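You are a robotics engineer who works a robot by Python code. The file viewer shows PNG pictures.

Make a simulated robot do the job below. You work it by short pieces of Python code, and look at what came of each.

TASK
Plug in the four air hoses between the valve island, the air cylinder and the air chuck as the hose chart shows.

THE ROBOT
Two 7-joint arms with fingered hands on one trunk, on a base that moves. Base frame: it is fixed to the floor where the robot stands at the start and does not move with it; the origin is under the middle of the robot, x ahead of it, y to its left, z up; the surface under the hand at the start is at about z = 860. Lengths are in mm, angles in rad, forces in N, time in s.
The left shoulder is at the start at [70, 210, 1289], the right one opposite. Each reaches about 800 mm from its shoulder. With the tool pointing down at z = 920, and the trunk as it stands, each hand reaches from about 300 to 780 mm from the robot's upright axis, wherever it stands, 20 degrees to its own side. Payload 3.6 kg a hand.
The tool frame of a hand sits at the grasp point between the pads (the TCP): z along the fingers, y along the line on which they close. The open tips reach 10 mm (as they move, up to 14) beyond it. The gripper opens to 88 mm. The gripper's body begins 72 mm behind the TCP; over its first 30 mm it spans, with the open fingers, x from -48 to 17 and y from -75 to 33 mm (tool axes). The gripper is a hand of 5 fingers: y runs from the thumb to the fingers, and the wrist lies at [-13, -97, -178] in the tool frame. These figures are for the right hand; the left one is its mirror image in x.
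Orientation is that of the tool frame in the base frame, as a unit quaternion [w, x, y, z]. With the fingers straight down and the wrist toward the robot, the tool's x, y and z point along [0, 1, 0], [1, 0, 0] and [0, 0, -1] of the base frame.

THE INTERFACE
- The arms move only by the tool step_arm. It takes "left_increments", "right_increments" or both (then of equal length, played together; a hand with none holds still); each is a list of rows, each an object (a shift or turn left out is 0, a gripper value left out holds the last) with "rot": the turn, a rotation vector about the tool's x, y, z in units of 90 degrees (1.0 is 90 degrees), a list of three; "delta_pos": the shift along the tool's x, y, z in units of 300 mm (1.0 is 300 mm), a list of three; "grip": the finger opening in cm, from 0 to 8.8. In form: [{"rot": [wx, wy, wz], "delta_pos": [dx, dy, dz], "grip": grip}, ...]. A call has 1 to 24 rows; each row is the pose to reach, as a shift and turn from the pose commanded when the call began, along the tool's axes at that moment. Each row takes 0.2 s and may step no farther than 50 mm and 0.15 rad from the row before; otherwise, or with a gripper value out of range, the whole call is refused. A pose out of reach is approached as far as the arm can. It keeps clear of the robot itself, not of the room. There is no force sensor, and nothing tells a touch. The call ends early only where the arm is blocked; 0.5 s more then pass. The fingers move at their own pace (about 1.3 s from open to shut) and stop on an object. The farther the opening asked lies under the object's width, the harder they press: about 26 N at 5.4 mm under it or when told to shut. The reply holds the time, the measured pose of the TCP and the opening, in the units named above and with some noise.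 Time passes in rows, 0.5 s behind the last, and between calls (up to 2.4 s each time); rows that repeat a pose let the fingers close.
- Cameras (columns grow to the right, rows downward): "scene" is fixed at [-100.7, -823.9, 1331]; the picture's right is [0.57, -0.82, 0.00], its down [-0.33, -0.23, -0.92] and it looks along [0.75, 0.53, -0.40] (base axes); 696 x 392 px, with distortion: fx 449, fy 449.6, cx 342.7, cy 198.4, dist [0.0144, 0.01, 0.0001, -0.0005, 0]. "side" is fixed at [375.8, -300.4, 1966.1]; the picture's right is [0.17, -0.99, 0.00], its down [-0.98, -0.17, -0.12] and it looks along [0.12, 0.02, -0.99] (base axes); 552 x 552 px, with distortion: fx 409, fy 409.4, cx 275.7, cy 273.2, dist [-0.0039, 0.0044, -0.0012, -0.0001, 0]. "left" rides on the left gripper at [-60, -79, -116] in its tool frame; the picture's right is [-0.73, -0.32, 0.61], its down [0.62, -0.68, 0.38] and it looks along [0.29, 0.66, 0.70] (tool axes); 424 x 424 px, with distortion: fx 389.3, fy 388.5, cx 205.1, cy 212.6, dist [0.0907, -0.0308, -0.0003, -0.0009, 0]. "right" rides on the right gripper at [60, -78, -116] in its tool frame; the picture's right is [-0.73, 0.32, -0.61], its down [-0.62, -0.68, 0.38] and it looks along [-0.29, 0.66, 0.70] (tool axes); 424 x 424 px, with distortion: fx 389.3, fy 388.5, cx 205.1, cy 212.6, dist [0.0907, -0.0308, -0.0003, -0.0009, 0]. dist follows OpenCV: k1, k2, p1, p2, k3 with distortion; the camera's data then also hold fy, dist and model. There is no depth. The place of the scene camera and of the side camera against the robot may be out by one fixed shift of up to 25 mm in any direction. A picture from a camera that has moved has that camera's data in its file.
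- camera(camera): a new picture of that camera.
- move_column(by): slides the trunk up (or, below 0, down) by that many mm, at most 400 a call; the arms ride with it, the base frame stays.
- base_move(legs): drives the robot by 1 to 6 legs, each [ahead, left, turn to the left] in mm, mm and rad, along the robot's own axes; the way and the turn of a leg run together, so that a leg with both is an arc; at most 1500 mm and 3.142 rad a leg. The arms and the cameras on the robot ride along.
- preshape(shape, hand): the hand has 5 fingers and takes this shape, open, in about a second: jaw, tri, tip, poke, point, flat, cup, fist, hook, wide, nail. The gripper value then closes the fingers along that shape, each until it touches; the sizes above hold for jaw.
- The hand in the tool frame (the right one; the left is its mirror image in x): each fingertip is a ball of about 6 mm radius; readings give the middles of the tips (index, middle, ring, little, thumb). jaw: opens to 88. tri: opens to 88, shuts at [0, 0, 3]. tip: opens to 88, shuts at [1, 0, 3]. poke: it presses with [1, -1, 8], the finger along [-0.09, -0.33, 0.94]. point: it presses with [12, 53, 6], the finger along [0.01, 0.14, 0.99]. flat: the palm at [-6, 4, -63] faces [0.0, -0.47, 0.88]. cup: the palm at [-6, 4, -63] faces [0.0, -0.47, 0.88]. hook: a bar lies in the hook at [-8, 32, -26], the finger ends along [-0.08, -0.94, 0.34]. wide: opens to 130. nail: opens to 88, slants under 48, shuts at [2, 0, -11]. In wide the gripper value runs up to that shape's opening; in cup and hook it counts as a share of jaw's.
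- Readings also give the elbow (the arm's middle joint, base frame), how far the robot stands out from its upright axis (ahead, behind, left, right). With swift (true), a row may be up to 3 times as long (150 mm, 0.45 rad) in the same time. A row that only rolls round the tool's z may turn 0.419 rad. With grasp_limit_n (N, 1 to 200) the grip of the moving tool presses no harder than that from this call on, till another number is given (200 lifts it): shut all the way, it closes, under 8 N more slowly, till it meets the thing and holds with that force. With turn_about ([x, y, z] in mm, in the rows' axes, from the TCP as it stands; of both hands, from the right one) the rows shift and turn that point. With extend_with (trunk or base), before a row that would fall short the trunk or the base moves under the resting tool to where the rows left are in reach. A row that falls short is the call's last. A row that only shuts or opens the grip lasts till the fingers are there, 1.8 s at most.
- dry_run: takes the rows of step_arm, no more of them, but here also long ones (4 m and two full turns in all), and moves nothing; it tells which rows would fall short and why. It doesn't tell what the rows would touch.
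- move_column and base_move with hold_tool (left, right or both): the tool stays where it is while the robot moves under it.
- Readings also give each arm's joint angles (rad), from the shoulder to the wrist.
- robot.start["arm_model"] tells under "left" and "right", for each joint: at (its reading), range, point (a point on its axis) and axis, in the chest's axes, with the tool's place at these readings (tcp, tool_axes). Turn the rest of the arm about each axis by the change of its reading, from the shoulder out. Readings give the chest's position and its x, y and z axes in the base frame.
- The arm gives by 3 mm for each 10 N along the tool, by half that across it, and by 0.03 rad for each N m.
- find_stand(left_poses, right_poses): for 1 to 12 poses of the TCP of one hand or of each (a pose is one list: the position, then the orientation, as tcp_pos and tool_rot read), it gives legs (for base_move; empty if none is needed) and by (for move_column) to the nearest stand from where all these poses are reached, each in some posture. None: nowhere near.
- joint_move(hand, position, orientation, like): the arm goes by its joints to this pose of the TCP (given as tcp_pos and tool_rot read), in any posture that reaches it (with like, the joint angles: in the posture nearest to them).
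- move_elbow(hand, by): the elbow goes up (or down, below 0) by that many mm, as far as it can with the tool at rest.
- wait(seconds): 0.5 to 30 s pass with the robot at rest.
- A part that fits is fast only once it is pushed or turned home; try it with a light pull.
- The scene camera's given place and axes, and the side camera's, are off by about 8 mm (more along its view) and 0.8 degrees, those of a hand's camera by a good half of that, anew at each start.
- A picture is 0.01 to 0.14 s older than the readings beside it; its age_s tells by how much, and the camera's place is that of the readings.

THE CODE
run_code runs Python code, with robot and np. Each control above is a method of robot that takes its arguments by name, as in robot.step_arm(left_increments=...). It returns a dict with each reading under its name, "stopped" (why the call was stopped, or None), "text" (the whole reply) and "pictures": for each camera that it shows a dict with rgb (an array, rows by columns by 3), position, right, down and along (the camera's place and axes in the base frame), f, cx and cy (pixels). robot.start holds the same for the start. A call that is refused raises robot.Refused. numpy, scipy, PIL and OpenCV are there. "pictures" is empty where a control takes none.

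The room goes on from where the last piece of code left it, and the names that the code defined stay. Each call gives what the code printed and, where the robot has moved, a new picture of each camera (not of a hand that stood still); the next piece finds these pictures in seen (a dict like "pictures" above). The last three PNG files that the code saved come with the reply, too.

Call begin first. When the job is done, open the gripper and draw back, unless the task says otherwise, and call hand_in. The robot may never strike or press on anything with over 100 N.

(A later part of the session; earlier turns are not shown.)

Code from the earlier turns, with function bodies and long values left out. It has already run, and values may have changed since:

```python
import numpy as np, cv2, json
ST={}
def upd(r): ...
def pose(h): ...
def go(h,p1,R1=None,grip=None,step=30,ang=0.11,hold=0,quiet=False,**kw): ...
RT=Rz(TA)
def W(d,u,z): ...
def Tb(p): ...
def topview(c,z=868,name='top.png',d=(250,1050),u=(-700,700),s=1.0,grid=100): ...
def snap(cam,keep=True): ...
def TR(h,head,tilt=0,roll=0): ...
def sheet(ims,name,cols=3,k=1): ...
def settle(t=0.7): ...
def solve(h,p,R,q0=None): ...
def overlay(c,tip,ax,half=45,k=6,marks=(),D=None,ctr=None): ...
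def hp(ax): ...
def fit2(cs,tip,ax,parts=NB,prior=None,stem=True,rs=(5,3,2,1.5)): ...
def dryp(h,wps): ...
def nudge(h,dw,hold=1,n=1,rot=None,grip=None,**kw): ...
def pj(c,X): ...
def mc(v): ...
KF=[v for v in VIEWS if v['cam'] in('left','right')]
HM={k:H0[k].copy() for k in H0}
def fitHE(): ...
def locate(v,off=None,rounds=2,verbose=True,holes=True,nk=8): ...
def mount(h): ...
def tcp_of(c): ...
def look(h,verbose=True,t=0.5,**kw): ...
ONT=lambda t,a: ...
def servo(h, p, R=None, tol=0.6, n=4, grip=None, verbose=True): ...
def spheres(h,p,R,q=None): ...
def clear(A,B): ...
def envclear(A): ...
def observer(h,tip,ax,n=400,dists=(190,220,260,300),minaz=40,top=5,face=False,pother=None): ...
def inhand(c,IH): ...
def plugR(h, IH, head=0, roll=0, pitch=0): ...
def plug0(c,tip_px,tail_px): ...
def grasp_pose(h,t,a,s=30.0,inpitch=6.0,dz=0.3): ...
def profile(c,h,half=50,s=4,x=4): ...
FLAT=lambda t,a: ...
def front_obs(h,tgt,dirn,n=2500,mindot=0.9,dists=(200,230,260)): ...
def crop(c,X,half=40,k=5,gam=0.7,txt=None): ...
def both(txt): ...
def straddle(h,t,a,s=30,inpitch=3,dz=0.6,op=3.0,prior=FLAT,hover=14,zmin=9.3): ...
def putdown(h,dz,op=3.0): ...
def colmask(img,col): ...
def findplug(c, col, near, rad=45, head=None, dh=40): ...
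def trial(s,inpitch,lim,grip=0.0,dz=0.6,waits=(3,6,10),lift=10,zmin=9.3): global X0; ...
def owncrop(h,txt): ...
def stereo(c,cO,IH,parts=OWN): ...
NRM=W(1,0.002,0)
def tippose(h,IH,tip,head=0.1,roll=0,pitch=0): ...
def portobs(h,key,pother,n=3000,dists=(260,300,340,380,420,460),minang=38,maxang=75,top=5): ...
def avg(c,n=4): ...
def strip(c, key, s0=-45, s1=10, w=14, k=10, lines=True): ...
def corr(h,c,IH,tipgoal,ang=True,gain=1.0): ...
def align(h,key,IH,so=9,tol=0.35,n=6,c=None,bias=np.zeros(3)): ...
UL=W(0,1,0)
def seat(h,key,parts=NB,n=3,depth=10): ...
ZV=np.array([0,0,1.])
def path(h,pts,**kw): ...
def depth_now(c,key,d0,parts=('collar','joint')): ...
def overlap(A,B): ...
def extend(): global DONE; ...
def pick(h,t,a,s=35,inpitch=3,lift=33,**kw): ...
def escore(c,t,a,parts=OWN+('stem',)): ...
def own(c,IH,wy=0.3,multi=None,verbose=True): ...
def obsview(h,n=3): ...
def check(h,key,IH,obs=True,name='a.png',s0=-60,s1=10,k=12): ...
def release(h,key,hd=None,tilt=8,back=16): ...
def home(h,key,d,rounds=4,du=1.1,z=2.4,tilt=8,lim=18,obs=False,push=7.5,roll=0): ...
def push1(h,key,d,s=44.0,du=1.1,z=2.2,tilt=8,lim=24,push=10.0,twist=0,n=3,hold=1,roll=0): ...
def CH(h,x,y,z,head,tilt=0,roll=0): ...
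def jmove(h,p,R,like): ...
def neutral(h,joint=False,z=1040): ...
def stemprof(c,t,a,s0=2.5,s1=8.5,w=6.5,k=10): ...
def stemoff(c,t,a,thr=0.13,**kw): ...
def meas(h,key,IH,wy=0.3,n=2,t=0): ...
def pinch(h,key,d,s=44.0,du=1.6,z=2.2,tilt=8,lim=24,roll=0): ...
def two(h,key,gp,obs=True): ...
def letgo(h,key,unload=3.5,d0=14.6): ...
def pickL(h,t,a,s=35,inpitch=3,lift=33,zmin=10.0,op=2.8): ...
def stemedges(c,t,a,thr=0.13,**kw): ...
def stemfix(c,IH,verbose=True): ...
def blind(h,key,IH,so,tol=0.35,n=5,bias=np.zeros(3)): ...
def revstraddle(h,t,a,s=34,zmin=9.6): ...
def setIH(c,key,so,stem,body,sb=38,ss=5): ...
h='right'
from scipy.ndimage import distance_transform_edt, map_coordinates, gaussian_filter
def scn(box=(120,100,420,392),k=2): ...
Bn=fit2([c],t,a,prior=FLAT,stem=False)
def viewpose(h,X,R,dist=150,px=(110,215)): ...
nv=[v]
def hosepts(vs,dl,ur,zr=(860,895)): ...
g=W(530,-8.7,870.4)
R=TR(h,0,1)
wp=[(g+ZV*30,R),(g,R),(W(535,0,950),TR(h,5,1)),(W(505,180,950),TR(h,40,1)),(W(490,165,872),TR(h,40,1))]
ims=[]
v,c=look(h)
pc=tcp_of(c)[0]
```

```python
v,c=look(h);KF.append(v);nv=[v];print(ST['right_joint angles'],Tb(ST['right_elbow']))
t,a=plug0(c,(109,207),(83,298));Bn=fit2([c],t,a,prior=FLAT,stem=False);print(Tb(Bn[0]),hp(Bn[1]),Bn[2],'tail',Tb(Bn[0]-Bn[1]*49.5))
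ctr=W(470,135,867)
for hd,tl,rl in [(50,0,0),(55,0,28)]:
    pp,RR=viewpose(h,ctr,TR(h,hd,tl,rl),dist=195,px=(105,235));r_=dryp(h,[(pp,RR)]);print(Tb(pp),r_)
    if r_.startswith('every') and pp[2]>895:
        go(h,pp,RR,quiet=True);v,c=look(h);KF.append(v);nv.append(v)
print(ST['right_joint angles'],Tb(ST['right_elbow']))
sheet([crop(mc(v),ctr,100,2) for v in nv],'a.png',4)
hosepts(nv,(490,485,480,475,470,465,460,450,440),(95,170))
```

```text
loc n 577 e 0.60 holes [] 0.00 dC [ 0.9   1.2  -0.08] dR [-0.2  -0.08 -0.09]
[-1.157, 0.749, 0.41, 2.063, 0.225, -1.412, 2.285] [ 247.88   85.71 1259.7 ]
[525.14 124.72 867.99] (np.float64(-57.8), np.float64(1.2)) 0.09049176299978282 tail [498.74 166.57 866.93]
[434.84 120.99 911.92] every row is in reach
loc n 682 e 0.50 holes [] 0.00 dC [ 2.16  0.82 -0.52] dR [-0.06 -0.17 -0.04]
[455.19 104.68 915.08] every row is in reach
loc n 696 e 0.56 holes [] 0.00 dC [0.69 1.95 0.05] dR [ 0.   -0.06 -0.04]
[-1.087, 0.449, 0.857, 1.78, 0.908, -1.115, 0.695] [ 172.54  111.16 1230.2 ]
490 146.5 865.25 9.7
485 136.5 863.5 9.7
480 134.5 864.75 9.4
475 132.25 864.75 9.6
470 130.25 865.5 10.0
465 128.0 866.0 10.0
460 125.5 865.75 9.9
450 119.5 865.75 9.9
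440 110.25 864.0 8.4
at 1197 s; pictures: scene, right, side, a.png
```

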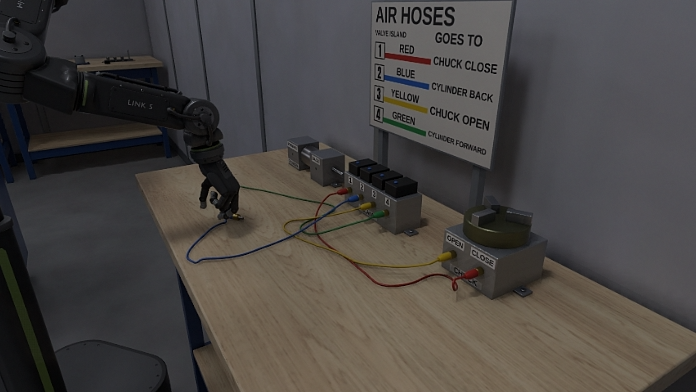

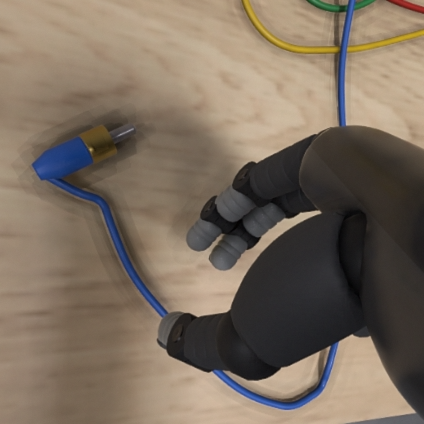

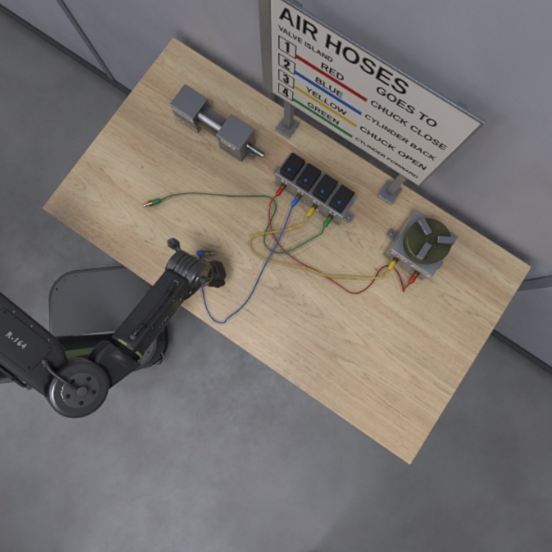

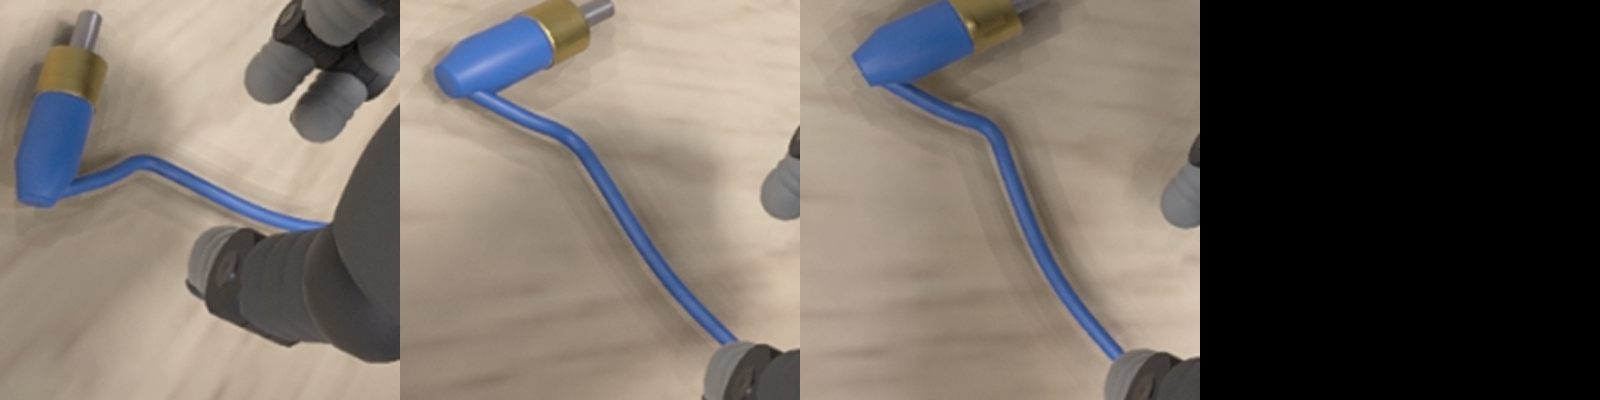

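```python
g=W(462,126.5,869.6);R=TR(h,28,0)
wp=[(g+ZV*30,R),(g,R),(W(475,100,876),TR(h,50,0)),(W(495,55,874),TR(h,70,0))]
print(dryp(h,wp))
go(h,g+ZV*45,R,quiet=True)
upd(robot.preshape(shape='tip',hand=h));nudge(h,[0,0,0],grip=2.0,hold=1,grasp_limit_n=200)
v,c=servo(h,g+ZV*14,R,tol=1.0,n=3,verbose=False);v,c=servo(h,g,R,tol=0.8,n=2)
ims=[owncrop(h,'open')]
nudge(h,[0,0,0],grip=0.0,hold=4,grasp_limit_n=4);ims.append(owncrop(h,'closed'))
go(h,*wp[2],step=5,ang=0.06,quiet=True);ims.append(owncrop(h,'mid'))
go(h,*wp[3],step=5,ang=0.06,quiet=True);ims.append(owncrop(h,'end'));sheet(ims,'a.png',4)
```

```text
every row is in reach
 servo [462.12 127.01 883.54] err [ -0.12  -0.51 -13.94] [ 0.29 -0.1   0.09] 894
 servo [460.3  126.81 869.6 ] err [ 1.7  -0.31  0.  ] [-0.07  0.23 -0.41] 843
 servo [462.07 126.16 869.69] err [-0.07  0.34 -0.09] [-0.32 -0.18  0.09] 860
open 19.9 [[0.4, 14.7, 3.4], [-7.0, -2.5, -40.8], [0.1, -17.4, 3.1]]
closed 0.0 [[0.6, 5.6, 3.7], [-7.0, -2.2, -45.8], [0.5, -4.8, 4.2]]
mid 0.0 [[0.6, 5.6, 3.7], [-7.0, -2.2, -45.8], [0.5, -4.8, 4.2]]
end 0.0 [[0.6, 5.6, 3.7], [-7.0, -2.2, -45.8], [0.5, -4.8, 4.2]]
at 1216 s; pictures: scene, right, side, a.png
```

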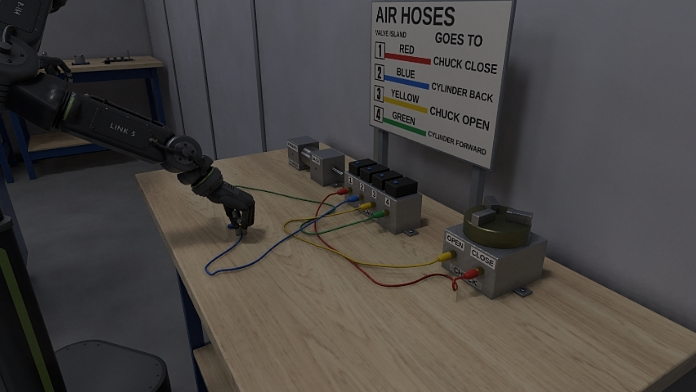

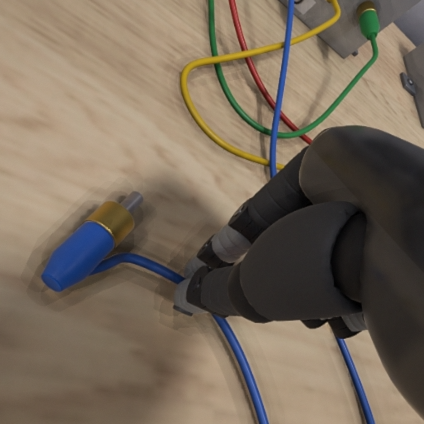

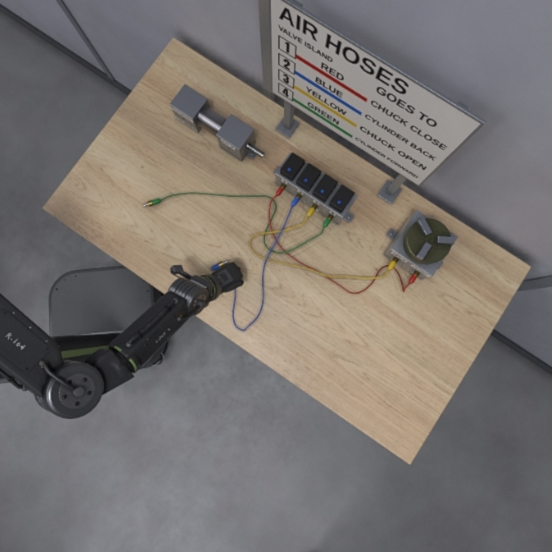

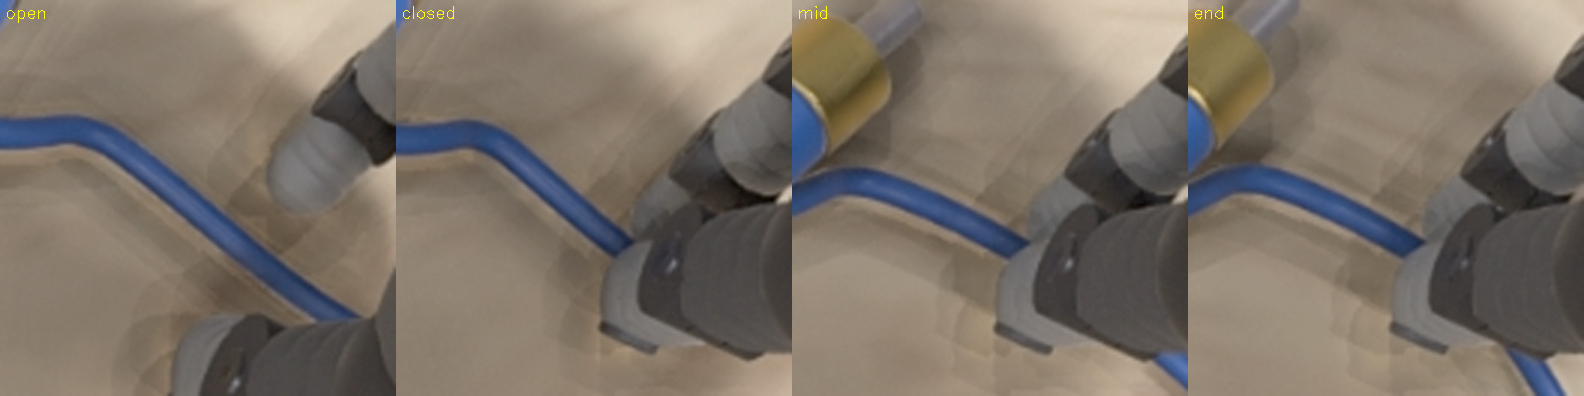

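```python
v,c=look(h)
t,a=plug0(c,(138,195),(50,282));Bn=fit2([c],t,a,prior=FLAT,stem=False);print(Tb(Bn[0]),hp(Bn[1]),Bn[2],'tail',Tb(Bn[0]-Bn[1]*49.5),'tcp',Tb(tcp_of(c)[0]))
topview(c,z=866,name='t3.png',d=(420,620),u=(-30,190),s=4,grid=50)
for hd in(-20,-30,-40):
    g=W(*Tb(Bn[0]-Bn[1]*35)[:2],870);print(hd,dryp(h,[(g+ZV*50,TR(h,30,2)),(g+ZV*30,TR(h,hd,2)),(g,TR(h,hd,2))]))
```

```text
loc n 507 e 0.44 holes [] 0.00 dC [-0.06  1.68 -1.41] dR [-0.08 -0.16 -0.02]
[528.32  84.88 868.03] (np.float64(-28.1), np.float64(1.1)) 0.09496413345953136 tail [484.67 108.21 867.07] tcp [496.84  56.38 874.94]
-20 every row is in reach
-30 every row is in reach
-40 every row is in reach
at 1216 s; pictures: scene, side, t3.png
```

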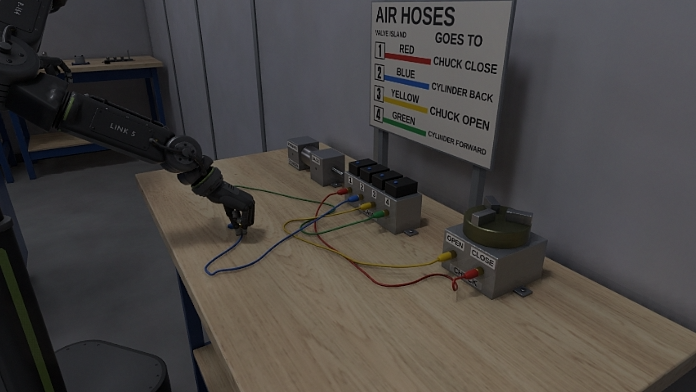

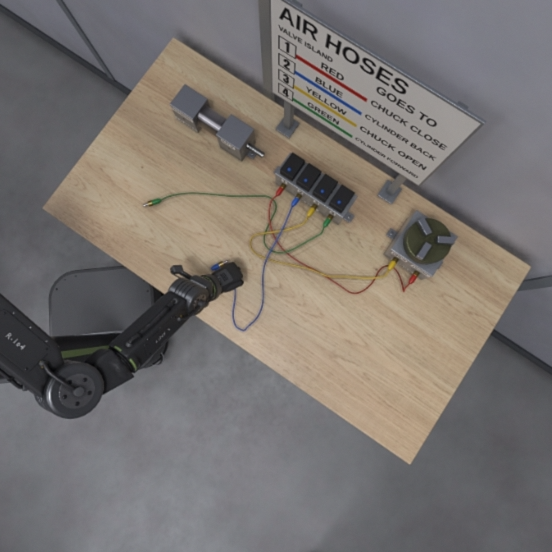

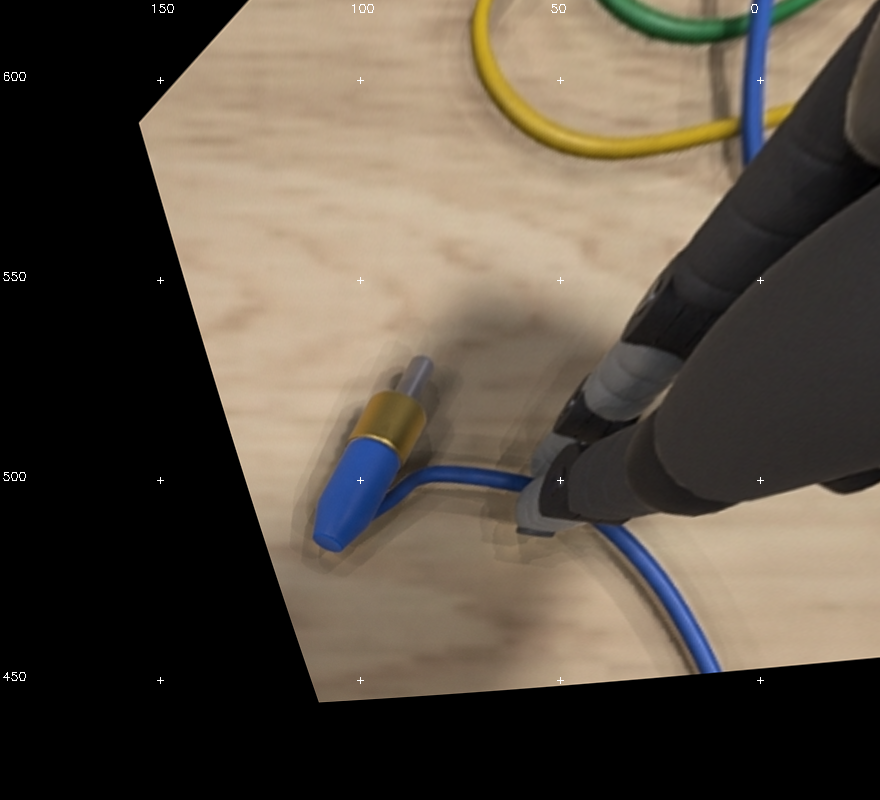

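```python
wp=[(W(505,90,930),TR(h,60,0)),(W(555,165,962),TR(h,45,0))]
print(dryp(h,wp+[(W(490,75,874),TR(h,45,0))]))
nudge(h,[0,0,0],grip=0.0,hold=1,grasp_limit_n=6)
ims=[]
for p_,R_ in wp:
    go(h,p_,R_,step=6,ang=0.05,quiet=True);settle(1.0);ims.append(scn((150,120,350,300),3))
sheet(ims,'a.png',2);print(ST['right_joint angles'])
```

```text
every row is in reach
[-0.665, 0.244, 0.826, 2.079, 0.098, -1.325, 0.983]
at 1226 s; pictures: scene, right, side, a.png
```

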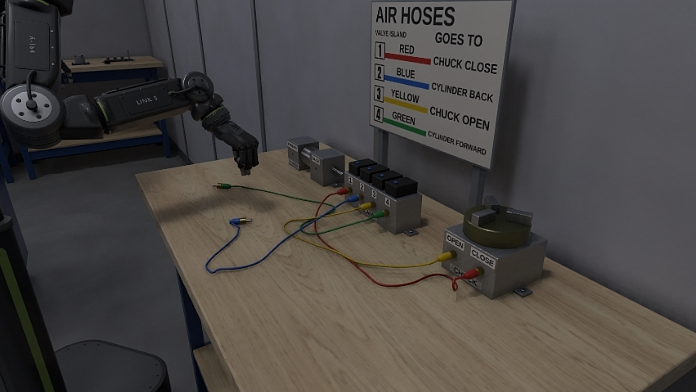

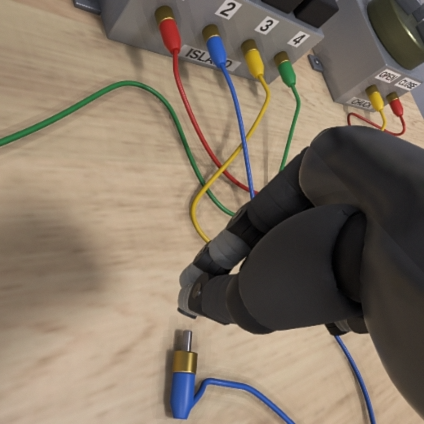

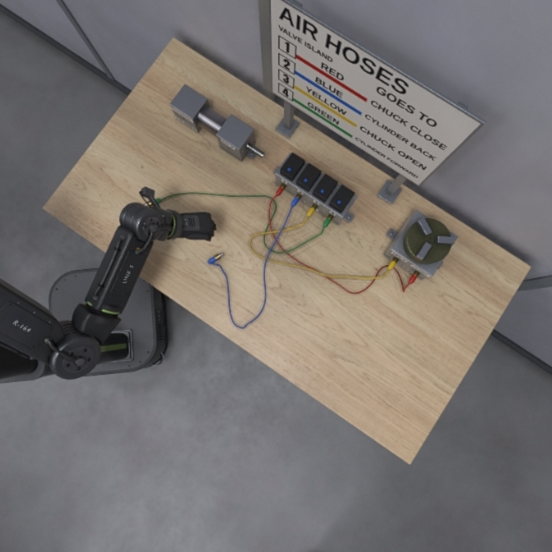

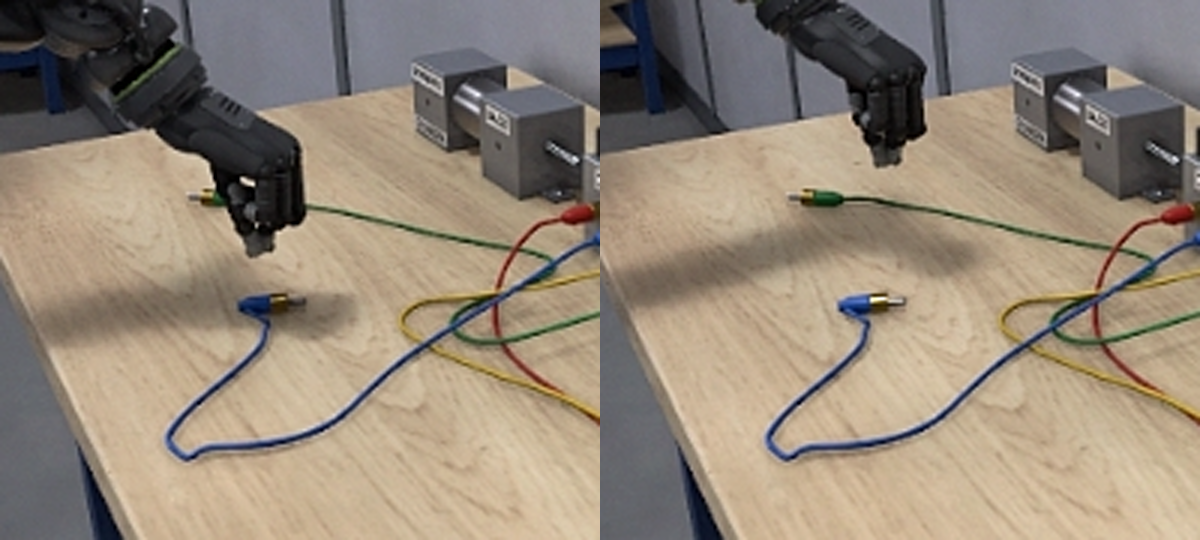

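```python
nudge(h,[0,0,0],grip=2.2,hold=0,grasp_limit_n=200)
v,c=look(h)
t,a=plug0(c,(187,332),(180,417));Bn=fit2([c],t,a,prior=FLAT,stem=False);print(Tb(Bn[0]),hp(Bn[1]),Bn[2],'tail',Tb(Bn[0]-Bn[1]*49.5))
hd0=hp(Bn[1])[0];piv=Bn[0]-Bn[1]*47
def arc(hd,z=870.6):
    p=piv+W(np.cos(np.radians(hd)),np.sin(np.radians(hd)),0)*40.5;p[2]=z;return p,TR(h,hd,0)
wp=[(arc(hd0)[0]+ZV*45,TR(h,hd0,0)),arc(hd0)]+[arc(x) for x in np.linspace(hd0,115,5)[1:]]
print(dryp(h,wp))
topview(c,z=866,name='t3.png',d=(440,600),u=(0,190),s=4,grid=50)
```

```text
loc n 650 e 0.55 holes [] 0.00 dC [ 0.58 -0.11 -0.04] dR [-0.12 -0.07 -0.  ]
[538.99 105.04 867.9 ] (np.float64(-24.9), np.float64(1.1)) 0.0695568558818343 tail [494.11 125.9  866.91]
every row is in reach
at 1230 s; pictures: scene, right, side, t3.png
```

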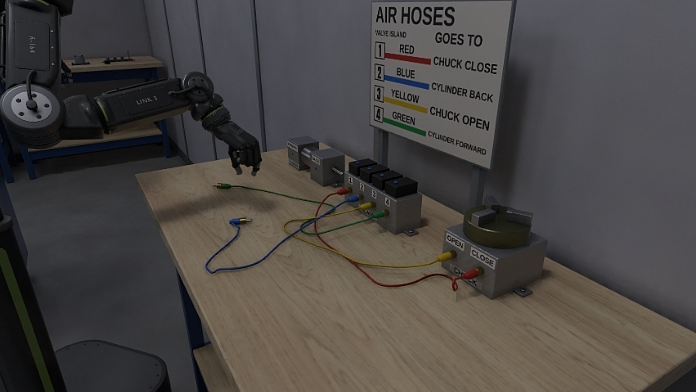

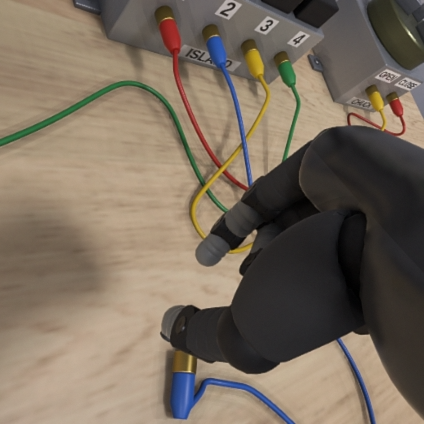

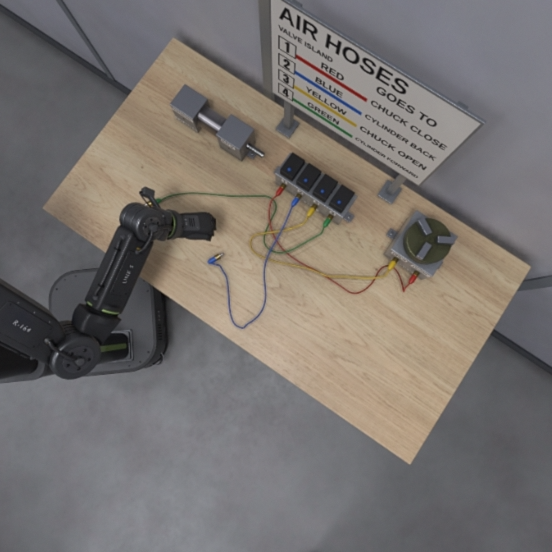

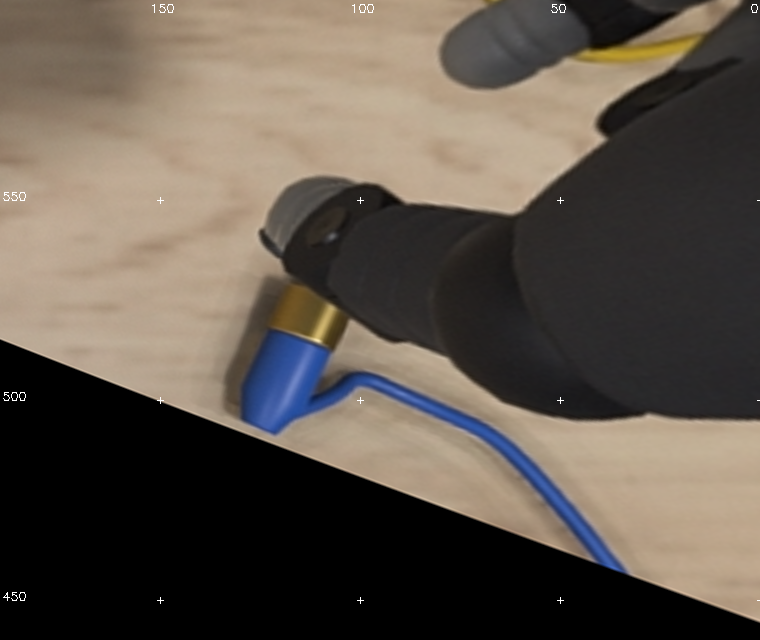

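```python
def arc(hd,z=870.6):
    p=piv+W(np.cos(np.radians(hd)),np.sin(np.radians(hd)),0)*41.5;p[2]=z;return p,TR(h,hd,0)
g,R=arc(hd0)
go(h,g+ZV*45,R,quiet=True);print(ST['right_joint angles'])
v,c=servo(h,g+ZV*15,R,tol=1.0,n=3,verbose=False);v,c=servo(h,g,R,tol=0.8,n=2)
ims=[owncrop(h,'open')]
nudge(h,[0,0,0],grip=0.0,hold=4,grasp_limit_n=4);ims.append(owncrop(h,'closed'))
print(dryp(h,[arc(x,871.3) for x in np.linspace(hd0,110,7)[1:]]))
for i,x in enumerate(np.linspace(hd0,110,7)[1:]):
    go(h,*arc(x,871.3),step=5,ang=0.08,quiet=True)
    if i in(1,3,5):ims.append(owncrop(h,'%d'%x))
sheet(ims,'a.png',5)
```

```text
[1.227, 0.361, 2.314, 1.642, -1.735, -0.49, 0.902]
 servo [534.32 107.73 885.55] err [ -0.3   -0.36 -14.95] [-0.15 -0.06 -0.2 ] 583
 servo [532.55 106.72 870.89] err [ 1.47  0.65 -0.29] [0.09 0.29 0.32] 538
 servo [534.06 107.99 870.3 ] err [-0.04 -0.62  0.3 ] [-0.14 -0.19 -0.21] 543
open 22.7 [[0.8, 16.0, 3.0], [-7.1, -3.4, -40.0], [0.6, -18.1, 2.5]]
closed 3.1 [[0.9, 7.4, 3.1], [-5.9, -3.2, -46.1], [-0.5, -7.7, 2.0]]
every row is in reach
20 3.1 [[0.9, 7.4, 3.1], [-5.9, -3.2, -46.1], [-0.5, -7.7, 2.0]]
65 3.1 [[0.9, 7.4, 3.1], [-5.9, -3.2, -46.1], [-0.5, -7.7, 2.0]]
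110 3.3 [[0.9, 7.4, 3.1], [-5.9, -3.2, -46.1], [-0.5, -7.7, 2.0]]
at 1252 s; pictures: scene, right, side, a.png
```

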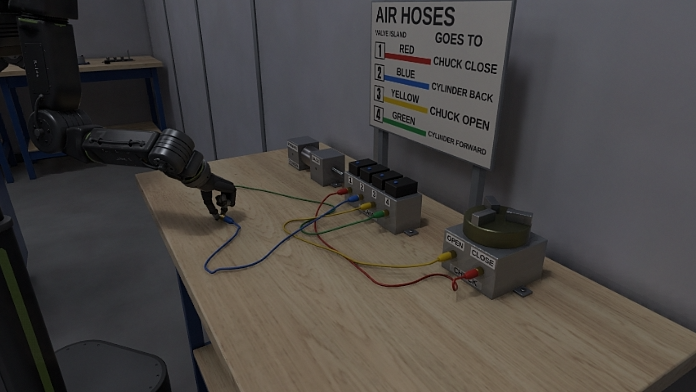

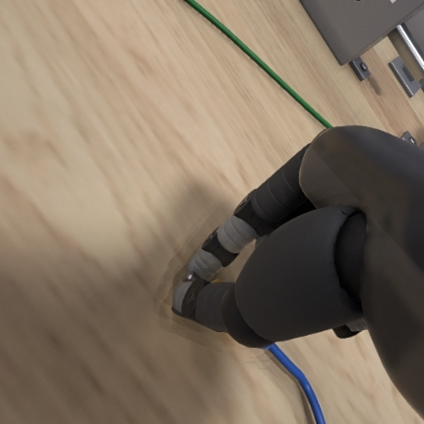

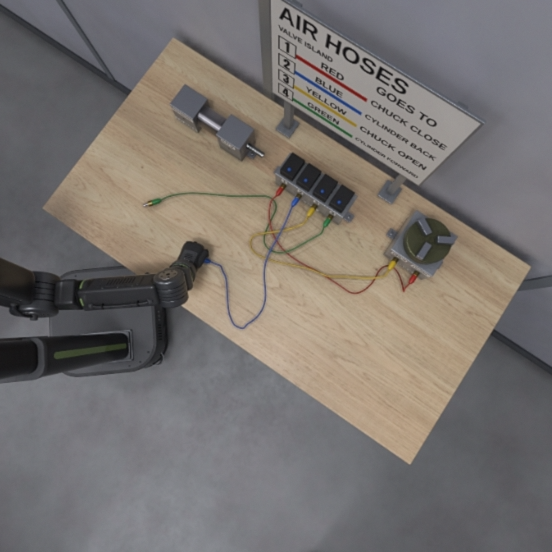

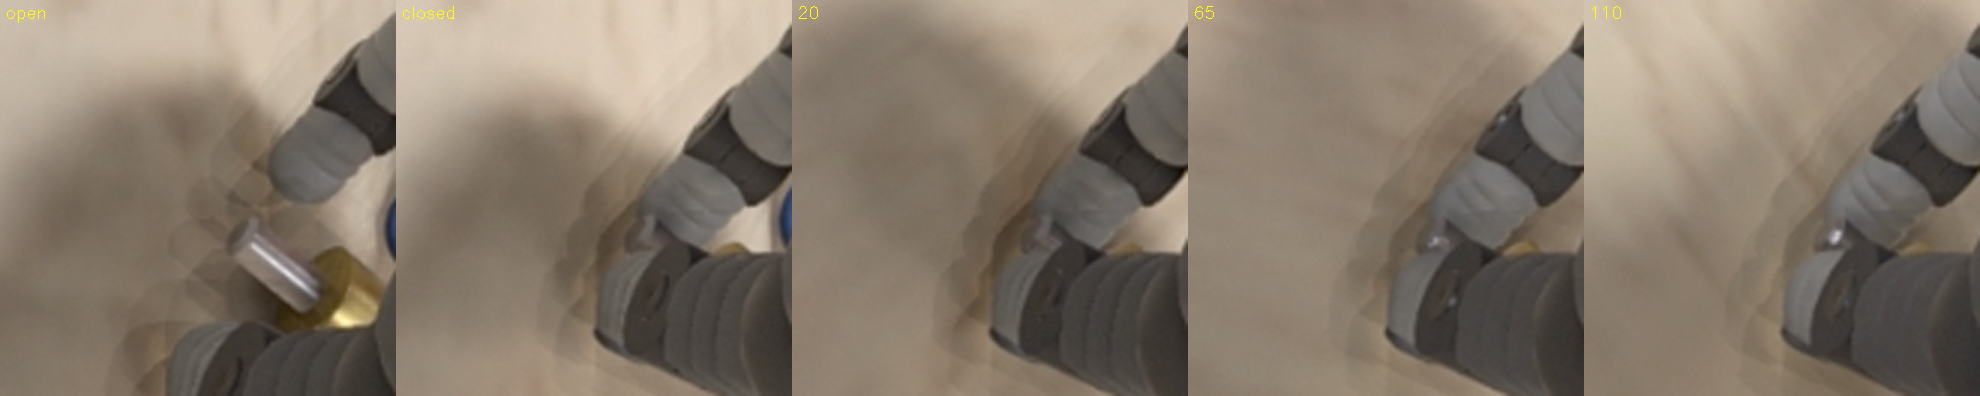

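```python
wp=[(W(490,195,871.3),TR(h,95,0)),(W(512,228,871),TR(h,80,0))];print(dryp(h,wp))
for p_,R_ in wp:go(h,p_,R_,step=5,ang=0.08,quiet=True)
nudge(h,-ZV*0.7,hold=0);nudge(h,[0,0,0],grip=2.6,hold=2,grasp_limit_n=200);nudge(h,ZV*50,n=4)
upd(robot.preshape(shape='tri',hand=h));nudge(h,[0,0,0],grip=2.8,hold=0,grasp_limit_n=200)
go(h,W(500,170,930),TR(h,80,2),quiet=True);settle(2.0)
v,c=look(h);KF.append(v)
Bn=findplug(c,'blue',W(515,203,867),45,80,40);sheet([overlay(c,*Bn,66,4)],'a.png',1)
```

```text
every row is in reach
right at [562.   -5.4 874. ] err [ 1.55 -0.55  3.  ] [0.1  0.05 0.04] open 3.3 q [-0.67 -0.02  0.77  1.95  0.32 -0.81  0.21]
right at [530.5 -51.7 930.6] err [5.02 0.95 0.6 ] [-0.04  0.04  0.09] open 27.6 q [-0.96  0.17  0.82  2.04  0.56 -0.76  0.36]
loc n 944 e 0.54 holes [] 0.00 dC [ 0.86  1.85 -0.35] dR [-0.07  0.04  0.03]
found 28.5 [512.26 232.37 867.85] (np.float64(87.8), np.float64(1.1)) e 0.05
at 1268 s; pictures: scene, right, side, a.png
```

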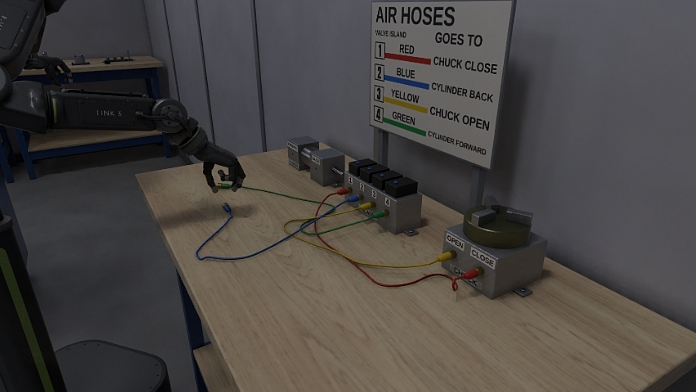

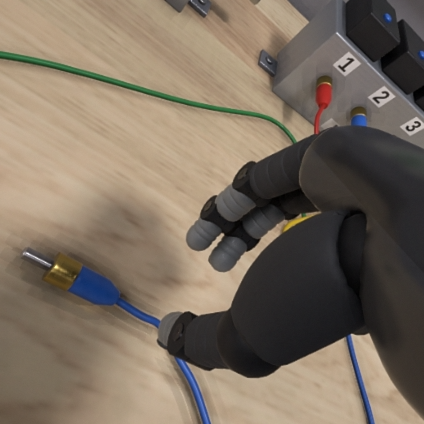

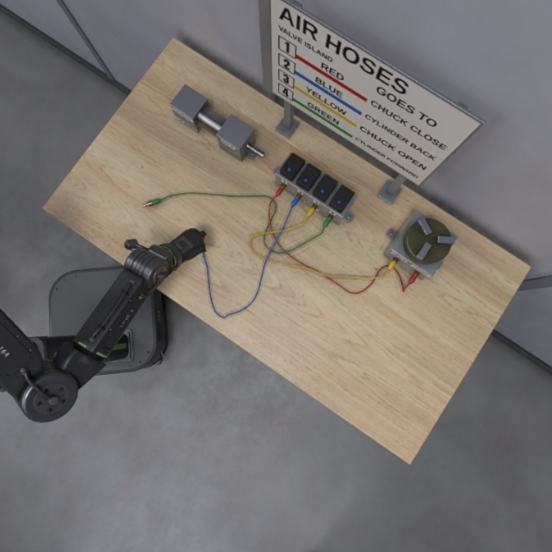

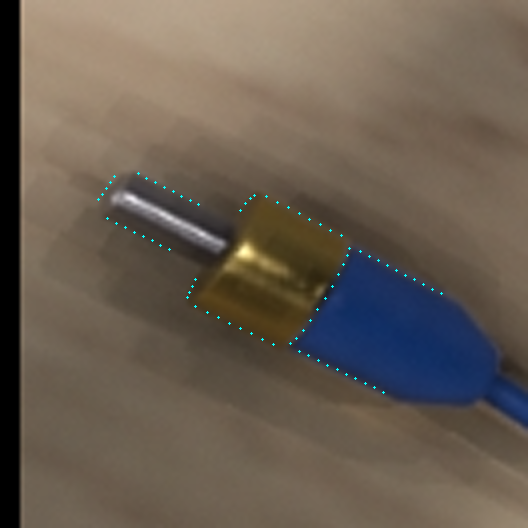

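```python
nv=[]
for key,p_,hd in [('B',(640,230,925),85),('B',(680,280,935),55),('B',(690,255,925),25),('F',(690,400,930),45),('F',(670,420,935),70),('F',(640,370,925),100)]:
    pp,RR=W(*p_),TR(h,hd,5);r_=dryp(h,[(pp,RR)])
    if r_.startswith('every'):
        go(h,pp,RR,quiet=True);settle(0.5);v=avg(snap(h,False),2);c=locate(v);KF.append(v);nv.append(v)
    else:print(key,p_,r_)
print(ST['right_joint angles'],Tb(ST['right_elbow']))
extend();sheet(nv,'a.png',3)
```

```text
right at [674.9 -59.  926.6] err [-2.85 -2.89  1.6 ] [-0.1   0.17  0.07] open 27.6 q [-0.61  0.48  0.7   1.76  0.58 -0.87  0.38]
loc n 778 e 0.42 holes ['B'] 0.14 dC [ 1.01 -0.03 -0.76] dR [-0.03 -0.06  0.06]
right at [737.2 -24.6 932.6] err [ 2.31  2.6  -2.4 ] [ 0.2  -0.05 -0.08] open 27.6 q [-0.21  0.33  0.59  1.76 -0.03 -1.25  0.89]
loc n 718 e 0.42 holes ['B'] 0.10 dC [ 0.96  1.55 -1.39] dR [-0.05 -0.11 -0.02]
loc n 566 e 0.59 holes [] 0.00 dC [ 0.92  0.05 -0.26] dR [-0.04 -0.05 -0.  ]
loc n 604 e 0.49 holes ['F'] 0.61 dC [ 1.31 -0.83 -0.3 ] dR [ 0.1  -0.06 -0.01]
loc n 495 e 0.51 holes ['F'] 0.52 dC [ 0.24 -0.94 -1.46] dR [-0.02 -0.09 -0.  ]
loc n 775 e 0.53 holes ['F'] 0.31 dC [ 0.67  0.31 -1.22] dR [-0.12 -0.14  0.09]
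[-0.428, 0.45, 0.433, 1.874, 0.429, -0.969, 0.365] [ 278.27  205.17 1111.6 ]
15662 0.48 0.053 scale 1.0014 time 37 {'1': [778.11, 72.42, 901.96], '2': [778.17, 22.42, 902.01], '3': [778.23, -27.58, 902.03], '4': [778.45, -77.58, 901.95], 'B': [777.59, 252.39, 901.97], 'C': [778.97, -344.73, 902.01], 'F': [777.23, 402.11, 901.99], 'O': [778.81, -280.71, 901.99]}
at 1281 s; pictures: scene, right, side, a.png
```

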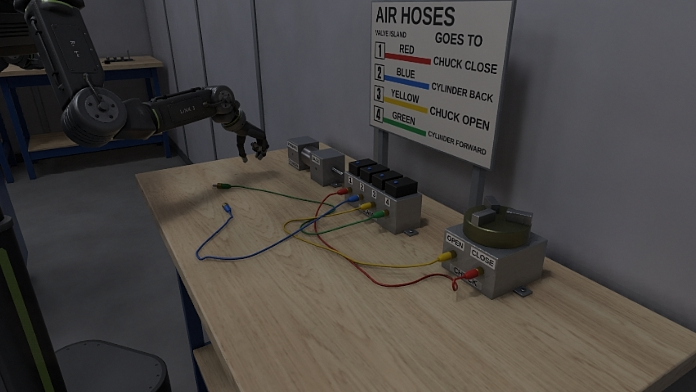

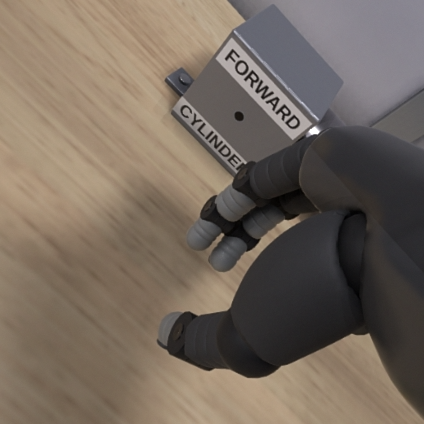

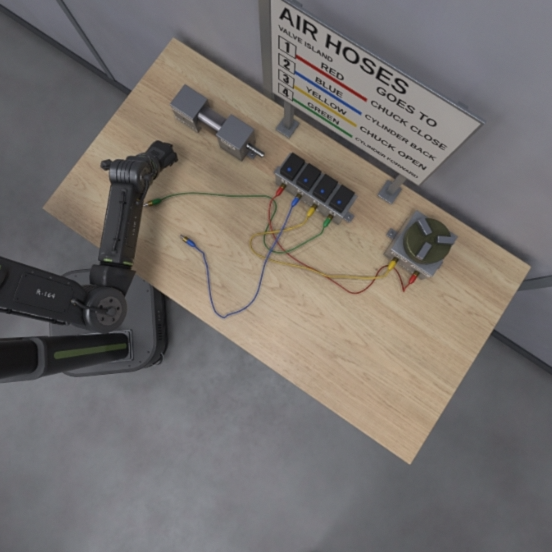

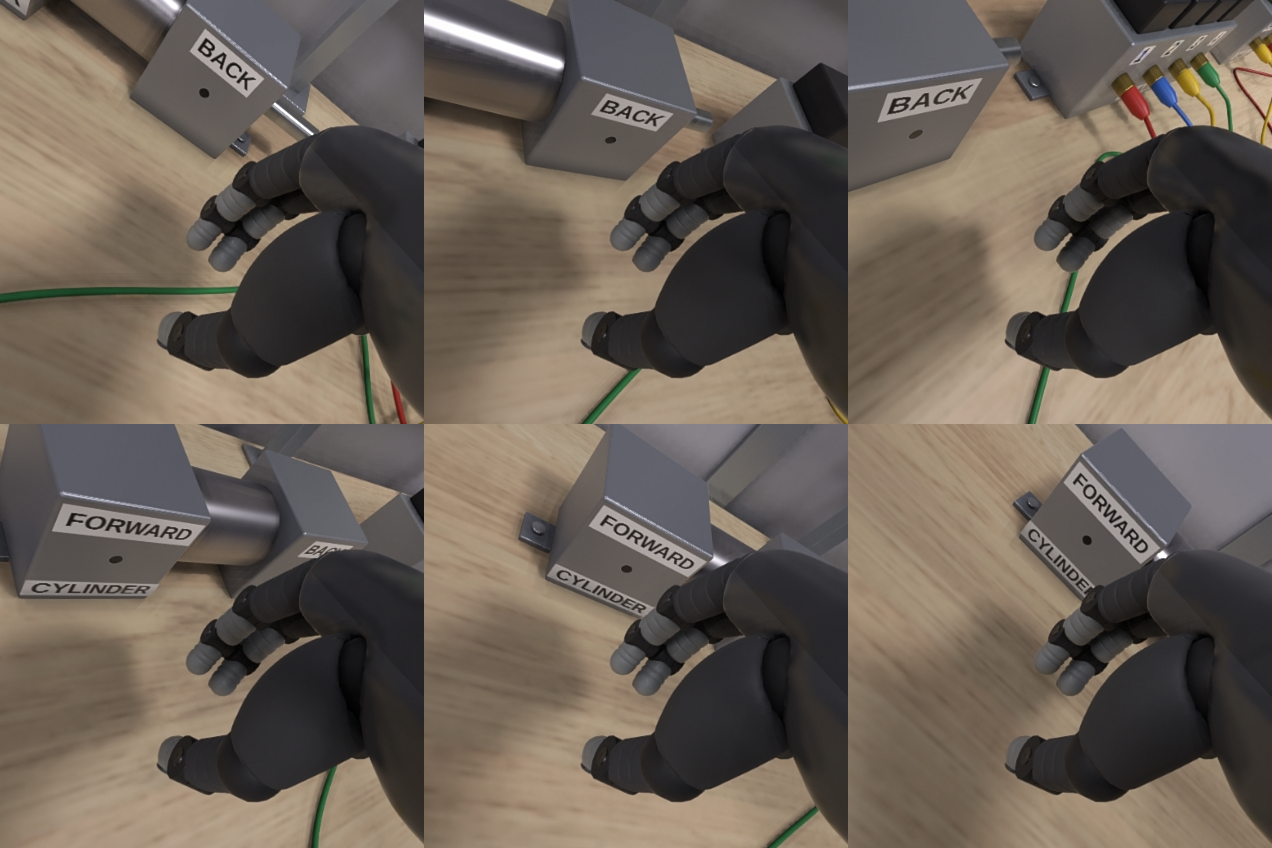

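```python
g,R=grasp_pose(h,Bn[0],Bn[1],35,3,1.0);pi=HM['B']-NRM*90
print(dryp(h,[(g+ZV*50,R),(g,R),(W(570,250,905),TR(h,45,3)),(pi,TR(h,-8,3)),(pi+NRM*65,TR(h,-8,3))]))
go(h,g+ZV*55,R,quiet=True)
out=pickL(h,Bn[0],Bn[1],inpitch=3,zmin=9.2)
if out:IH,ims=out;sheet(ims,'a.png',3)
```

```text
every row is in reach
hover: plug [512.18 232.26 867.89] (np.float64(87.9), np.float64(1.2)) e 0.06 moved 0.1
down: tcp [511.31 197.06 869.65] err [-0.44  0.11 -0.45] plug in hand [35.04 -0.59  4.25] [ 1.   -0.    0.05] e 0.05
closed 10.1 [[7.4, 11.5, 3.5], [-7.6, 11.3, 2.4], [0.1, -11.1, 3.2]]
own [34.5  -1.73  5.58] [0.996, -0.073, 0.058] grip pt [0.  0.8 3.6] score 0.61
  stem off -0.15 [-3.09, 2.78]
opening 9.6
at 1295 s; pictures: scene, right, side, a.png
```

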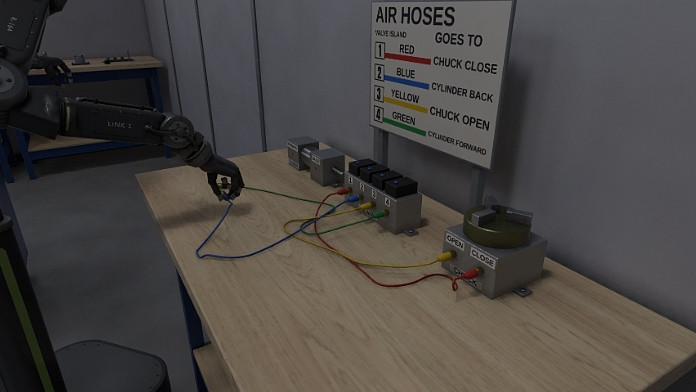

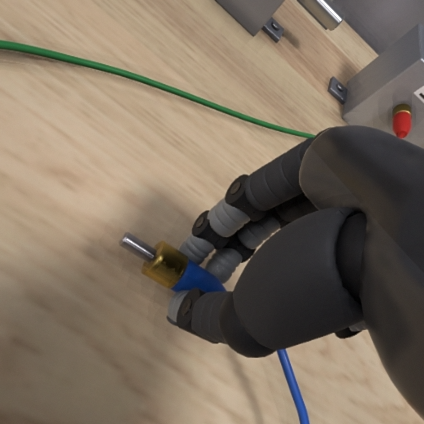

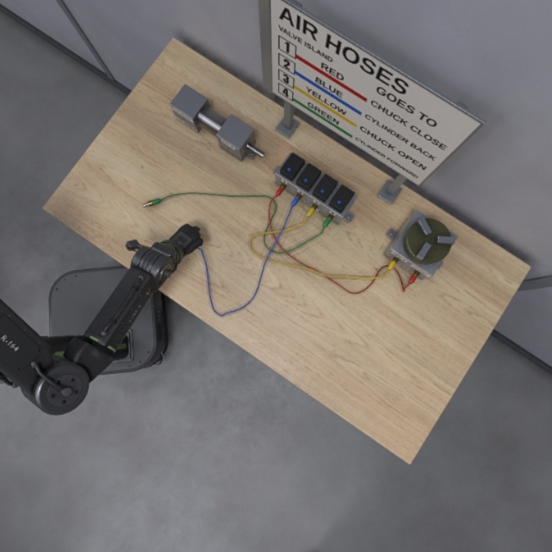

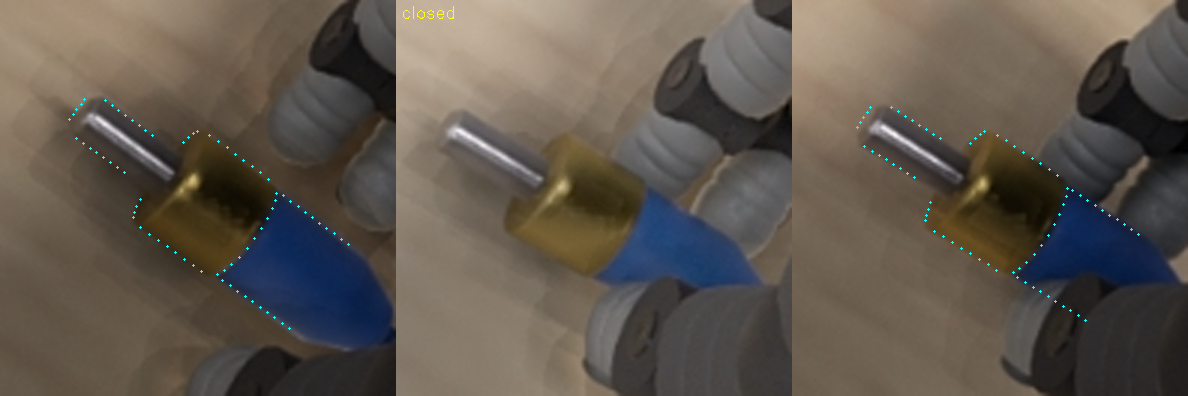

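```python
k='B'
wp=[(W(560,255,905),plugR(h,IH,55)),(W(630,262,905),plugR(h,IH,22)),tippose(h,IH,HM[k]-NRM*55)]
print(dryp(h,wp+[(wp[-1][0]+NRM*65,wp[-1][1])]))
for i,(p_,R_) in enumerate(wp):
    go(h,p_,R_,step=12,ang=0.08,quiet=True);print(ST['right_joint angles'],Tb(ST['right_elbow']))
if ST['right_joint angles'][5]<-1.15:
    upd(robot.move_elbow(hand=h,by=60));print(ST['right_joint angles'],Tb(ST['right_elbow']))
c,IH,t,a=meas(h,k,IH,t=0.5);sheet([overlay(c,t,a,66,4)],'a.png',1)
po,Ro=W(532,252+290,940),TR('left',-132,0,51)
print(dryp('left',[(W(450,680,1000),Ro),(po,Ro)]))
A=spheres('left',po,Ro,solve('left',po,Ro)[1]);B=spheres('right',*pose('right'),np.array(ST['right_joint angles']));print(clear(A,B),envclear(A))
```

```text
every row is in reach
right at [619.   -0.2 905.2] err [ 3.67 -0.01  0.2 ] [ 0.03  0.28 -0.12] open 9.7 q [-0.58  0.19  0.56  2.01 -0.1  -1.2   1.1 ]
[-0.576, 0.192, 0.555, 2.011, -0.098, -1.201, 1.098] [ 190.31  226.74 1104.5 ]
[0.017, -0.003, 0.798, 1.724, -0.579, -1.41, 1.169] [ 283.87  375.42 1064.5 ]
right at [733.4 -52.1 905. ] err [ 2.61  2.9  -0.56] [0.02 0.19 0.02] open 8.0 q [ 0.43  0.07  1.01  1.31 -0.95 -1.42  1.4 ]
[0.431, 0.072, 1.012, 1.314, -0.946, -1.424, 1.396] [ 393.22  431.85 1098.4 ]
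[0.798, -0.042, 1.539, 1.316, -1.405, -1.047, 1.23] [ 432.85  502.11 1158.3 ]
own [35.1  -3.64  3.62] [0.994, -0.102, 0.037] grip pt [ 0.  -0.1  2.3] score 0.72
  stem off -0.18 [-3.2, 2.23]
  tip-hole [-51.41   3.3    1.29] head/pitch [1.8 1. ] n 554
every row is in reach
92.35338463195802 55.145439397365024
at 1303 s; pictures: scene, right, side, a.png
```

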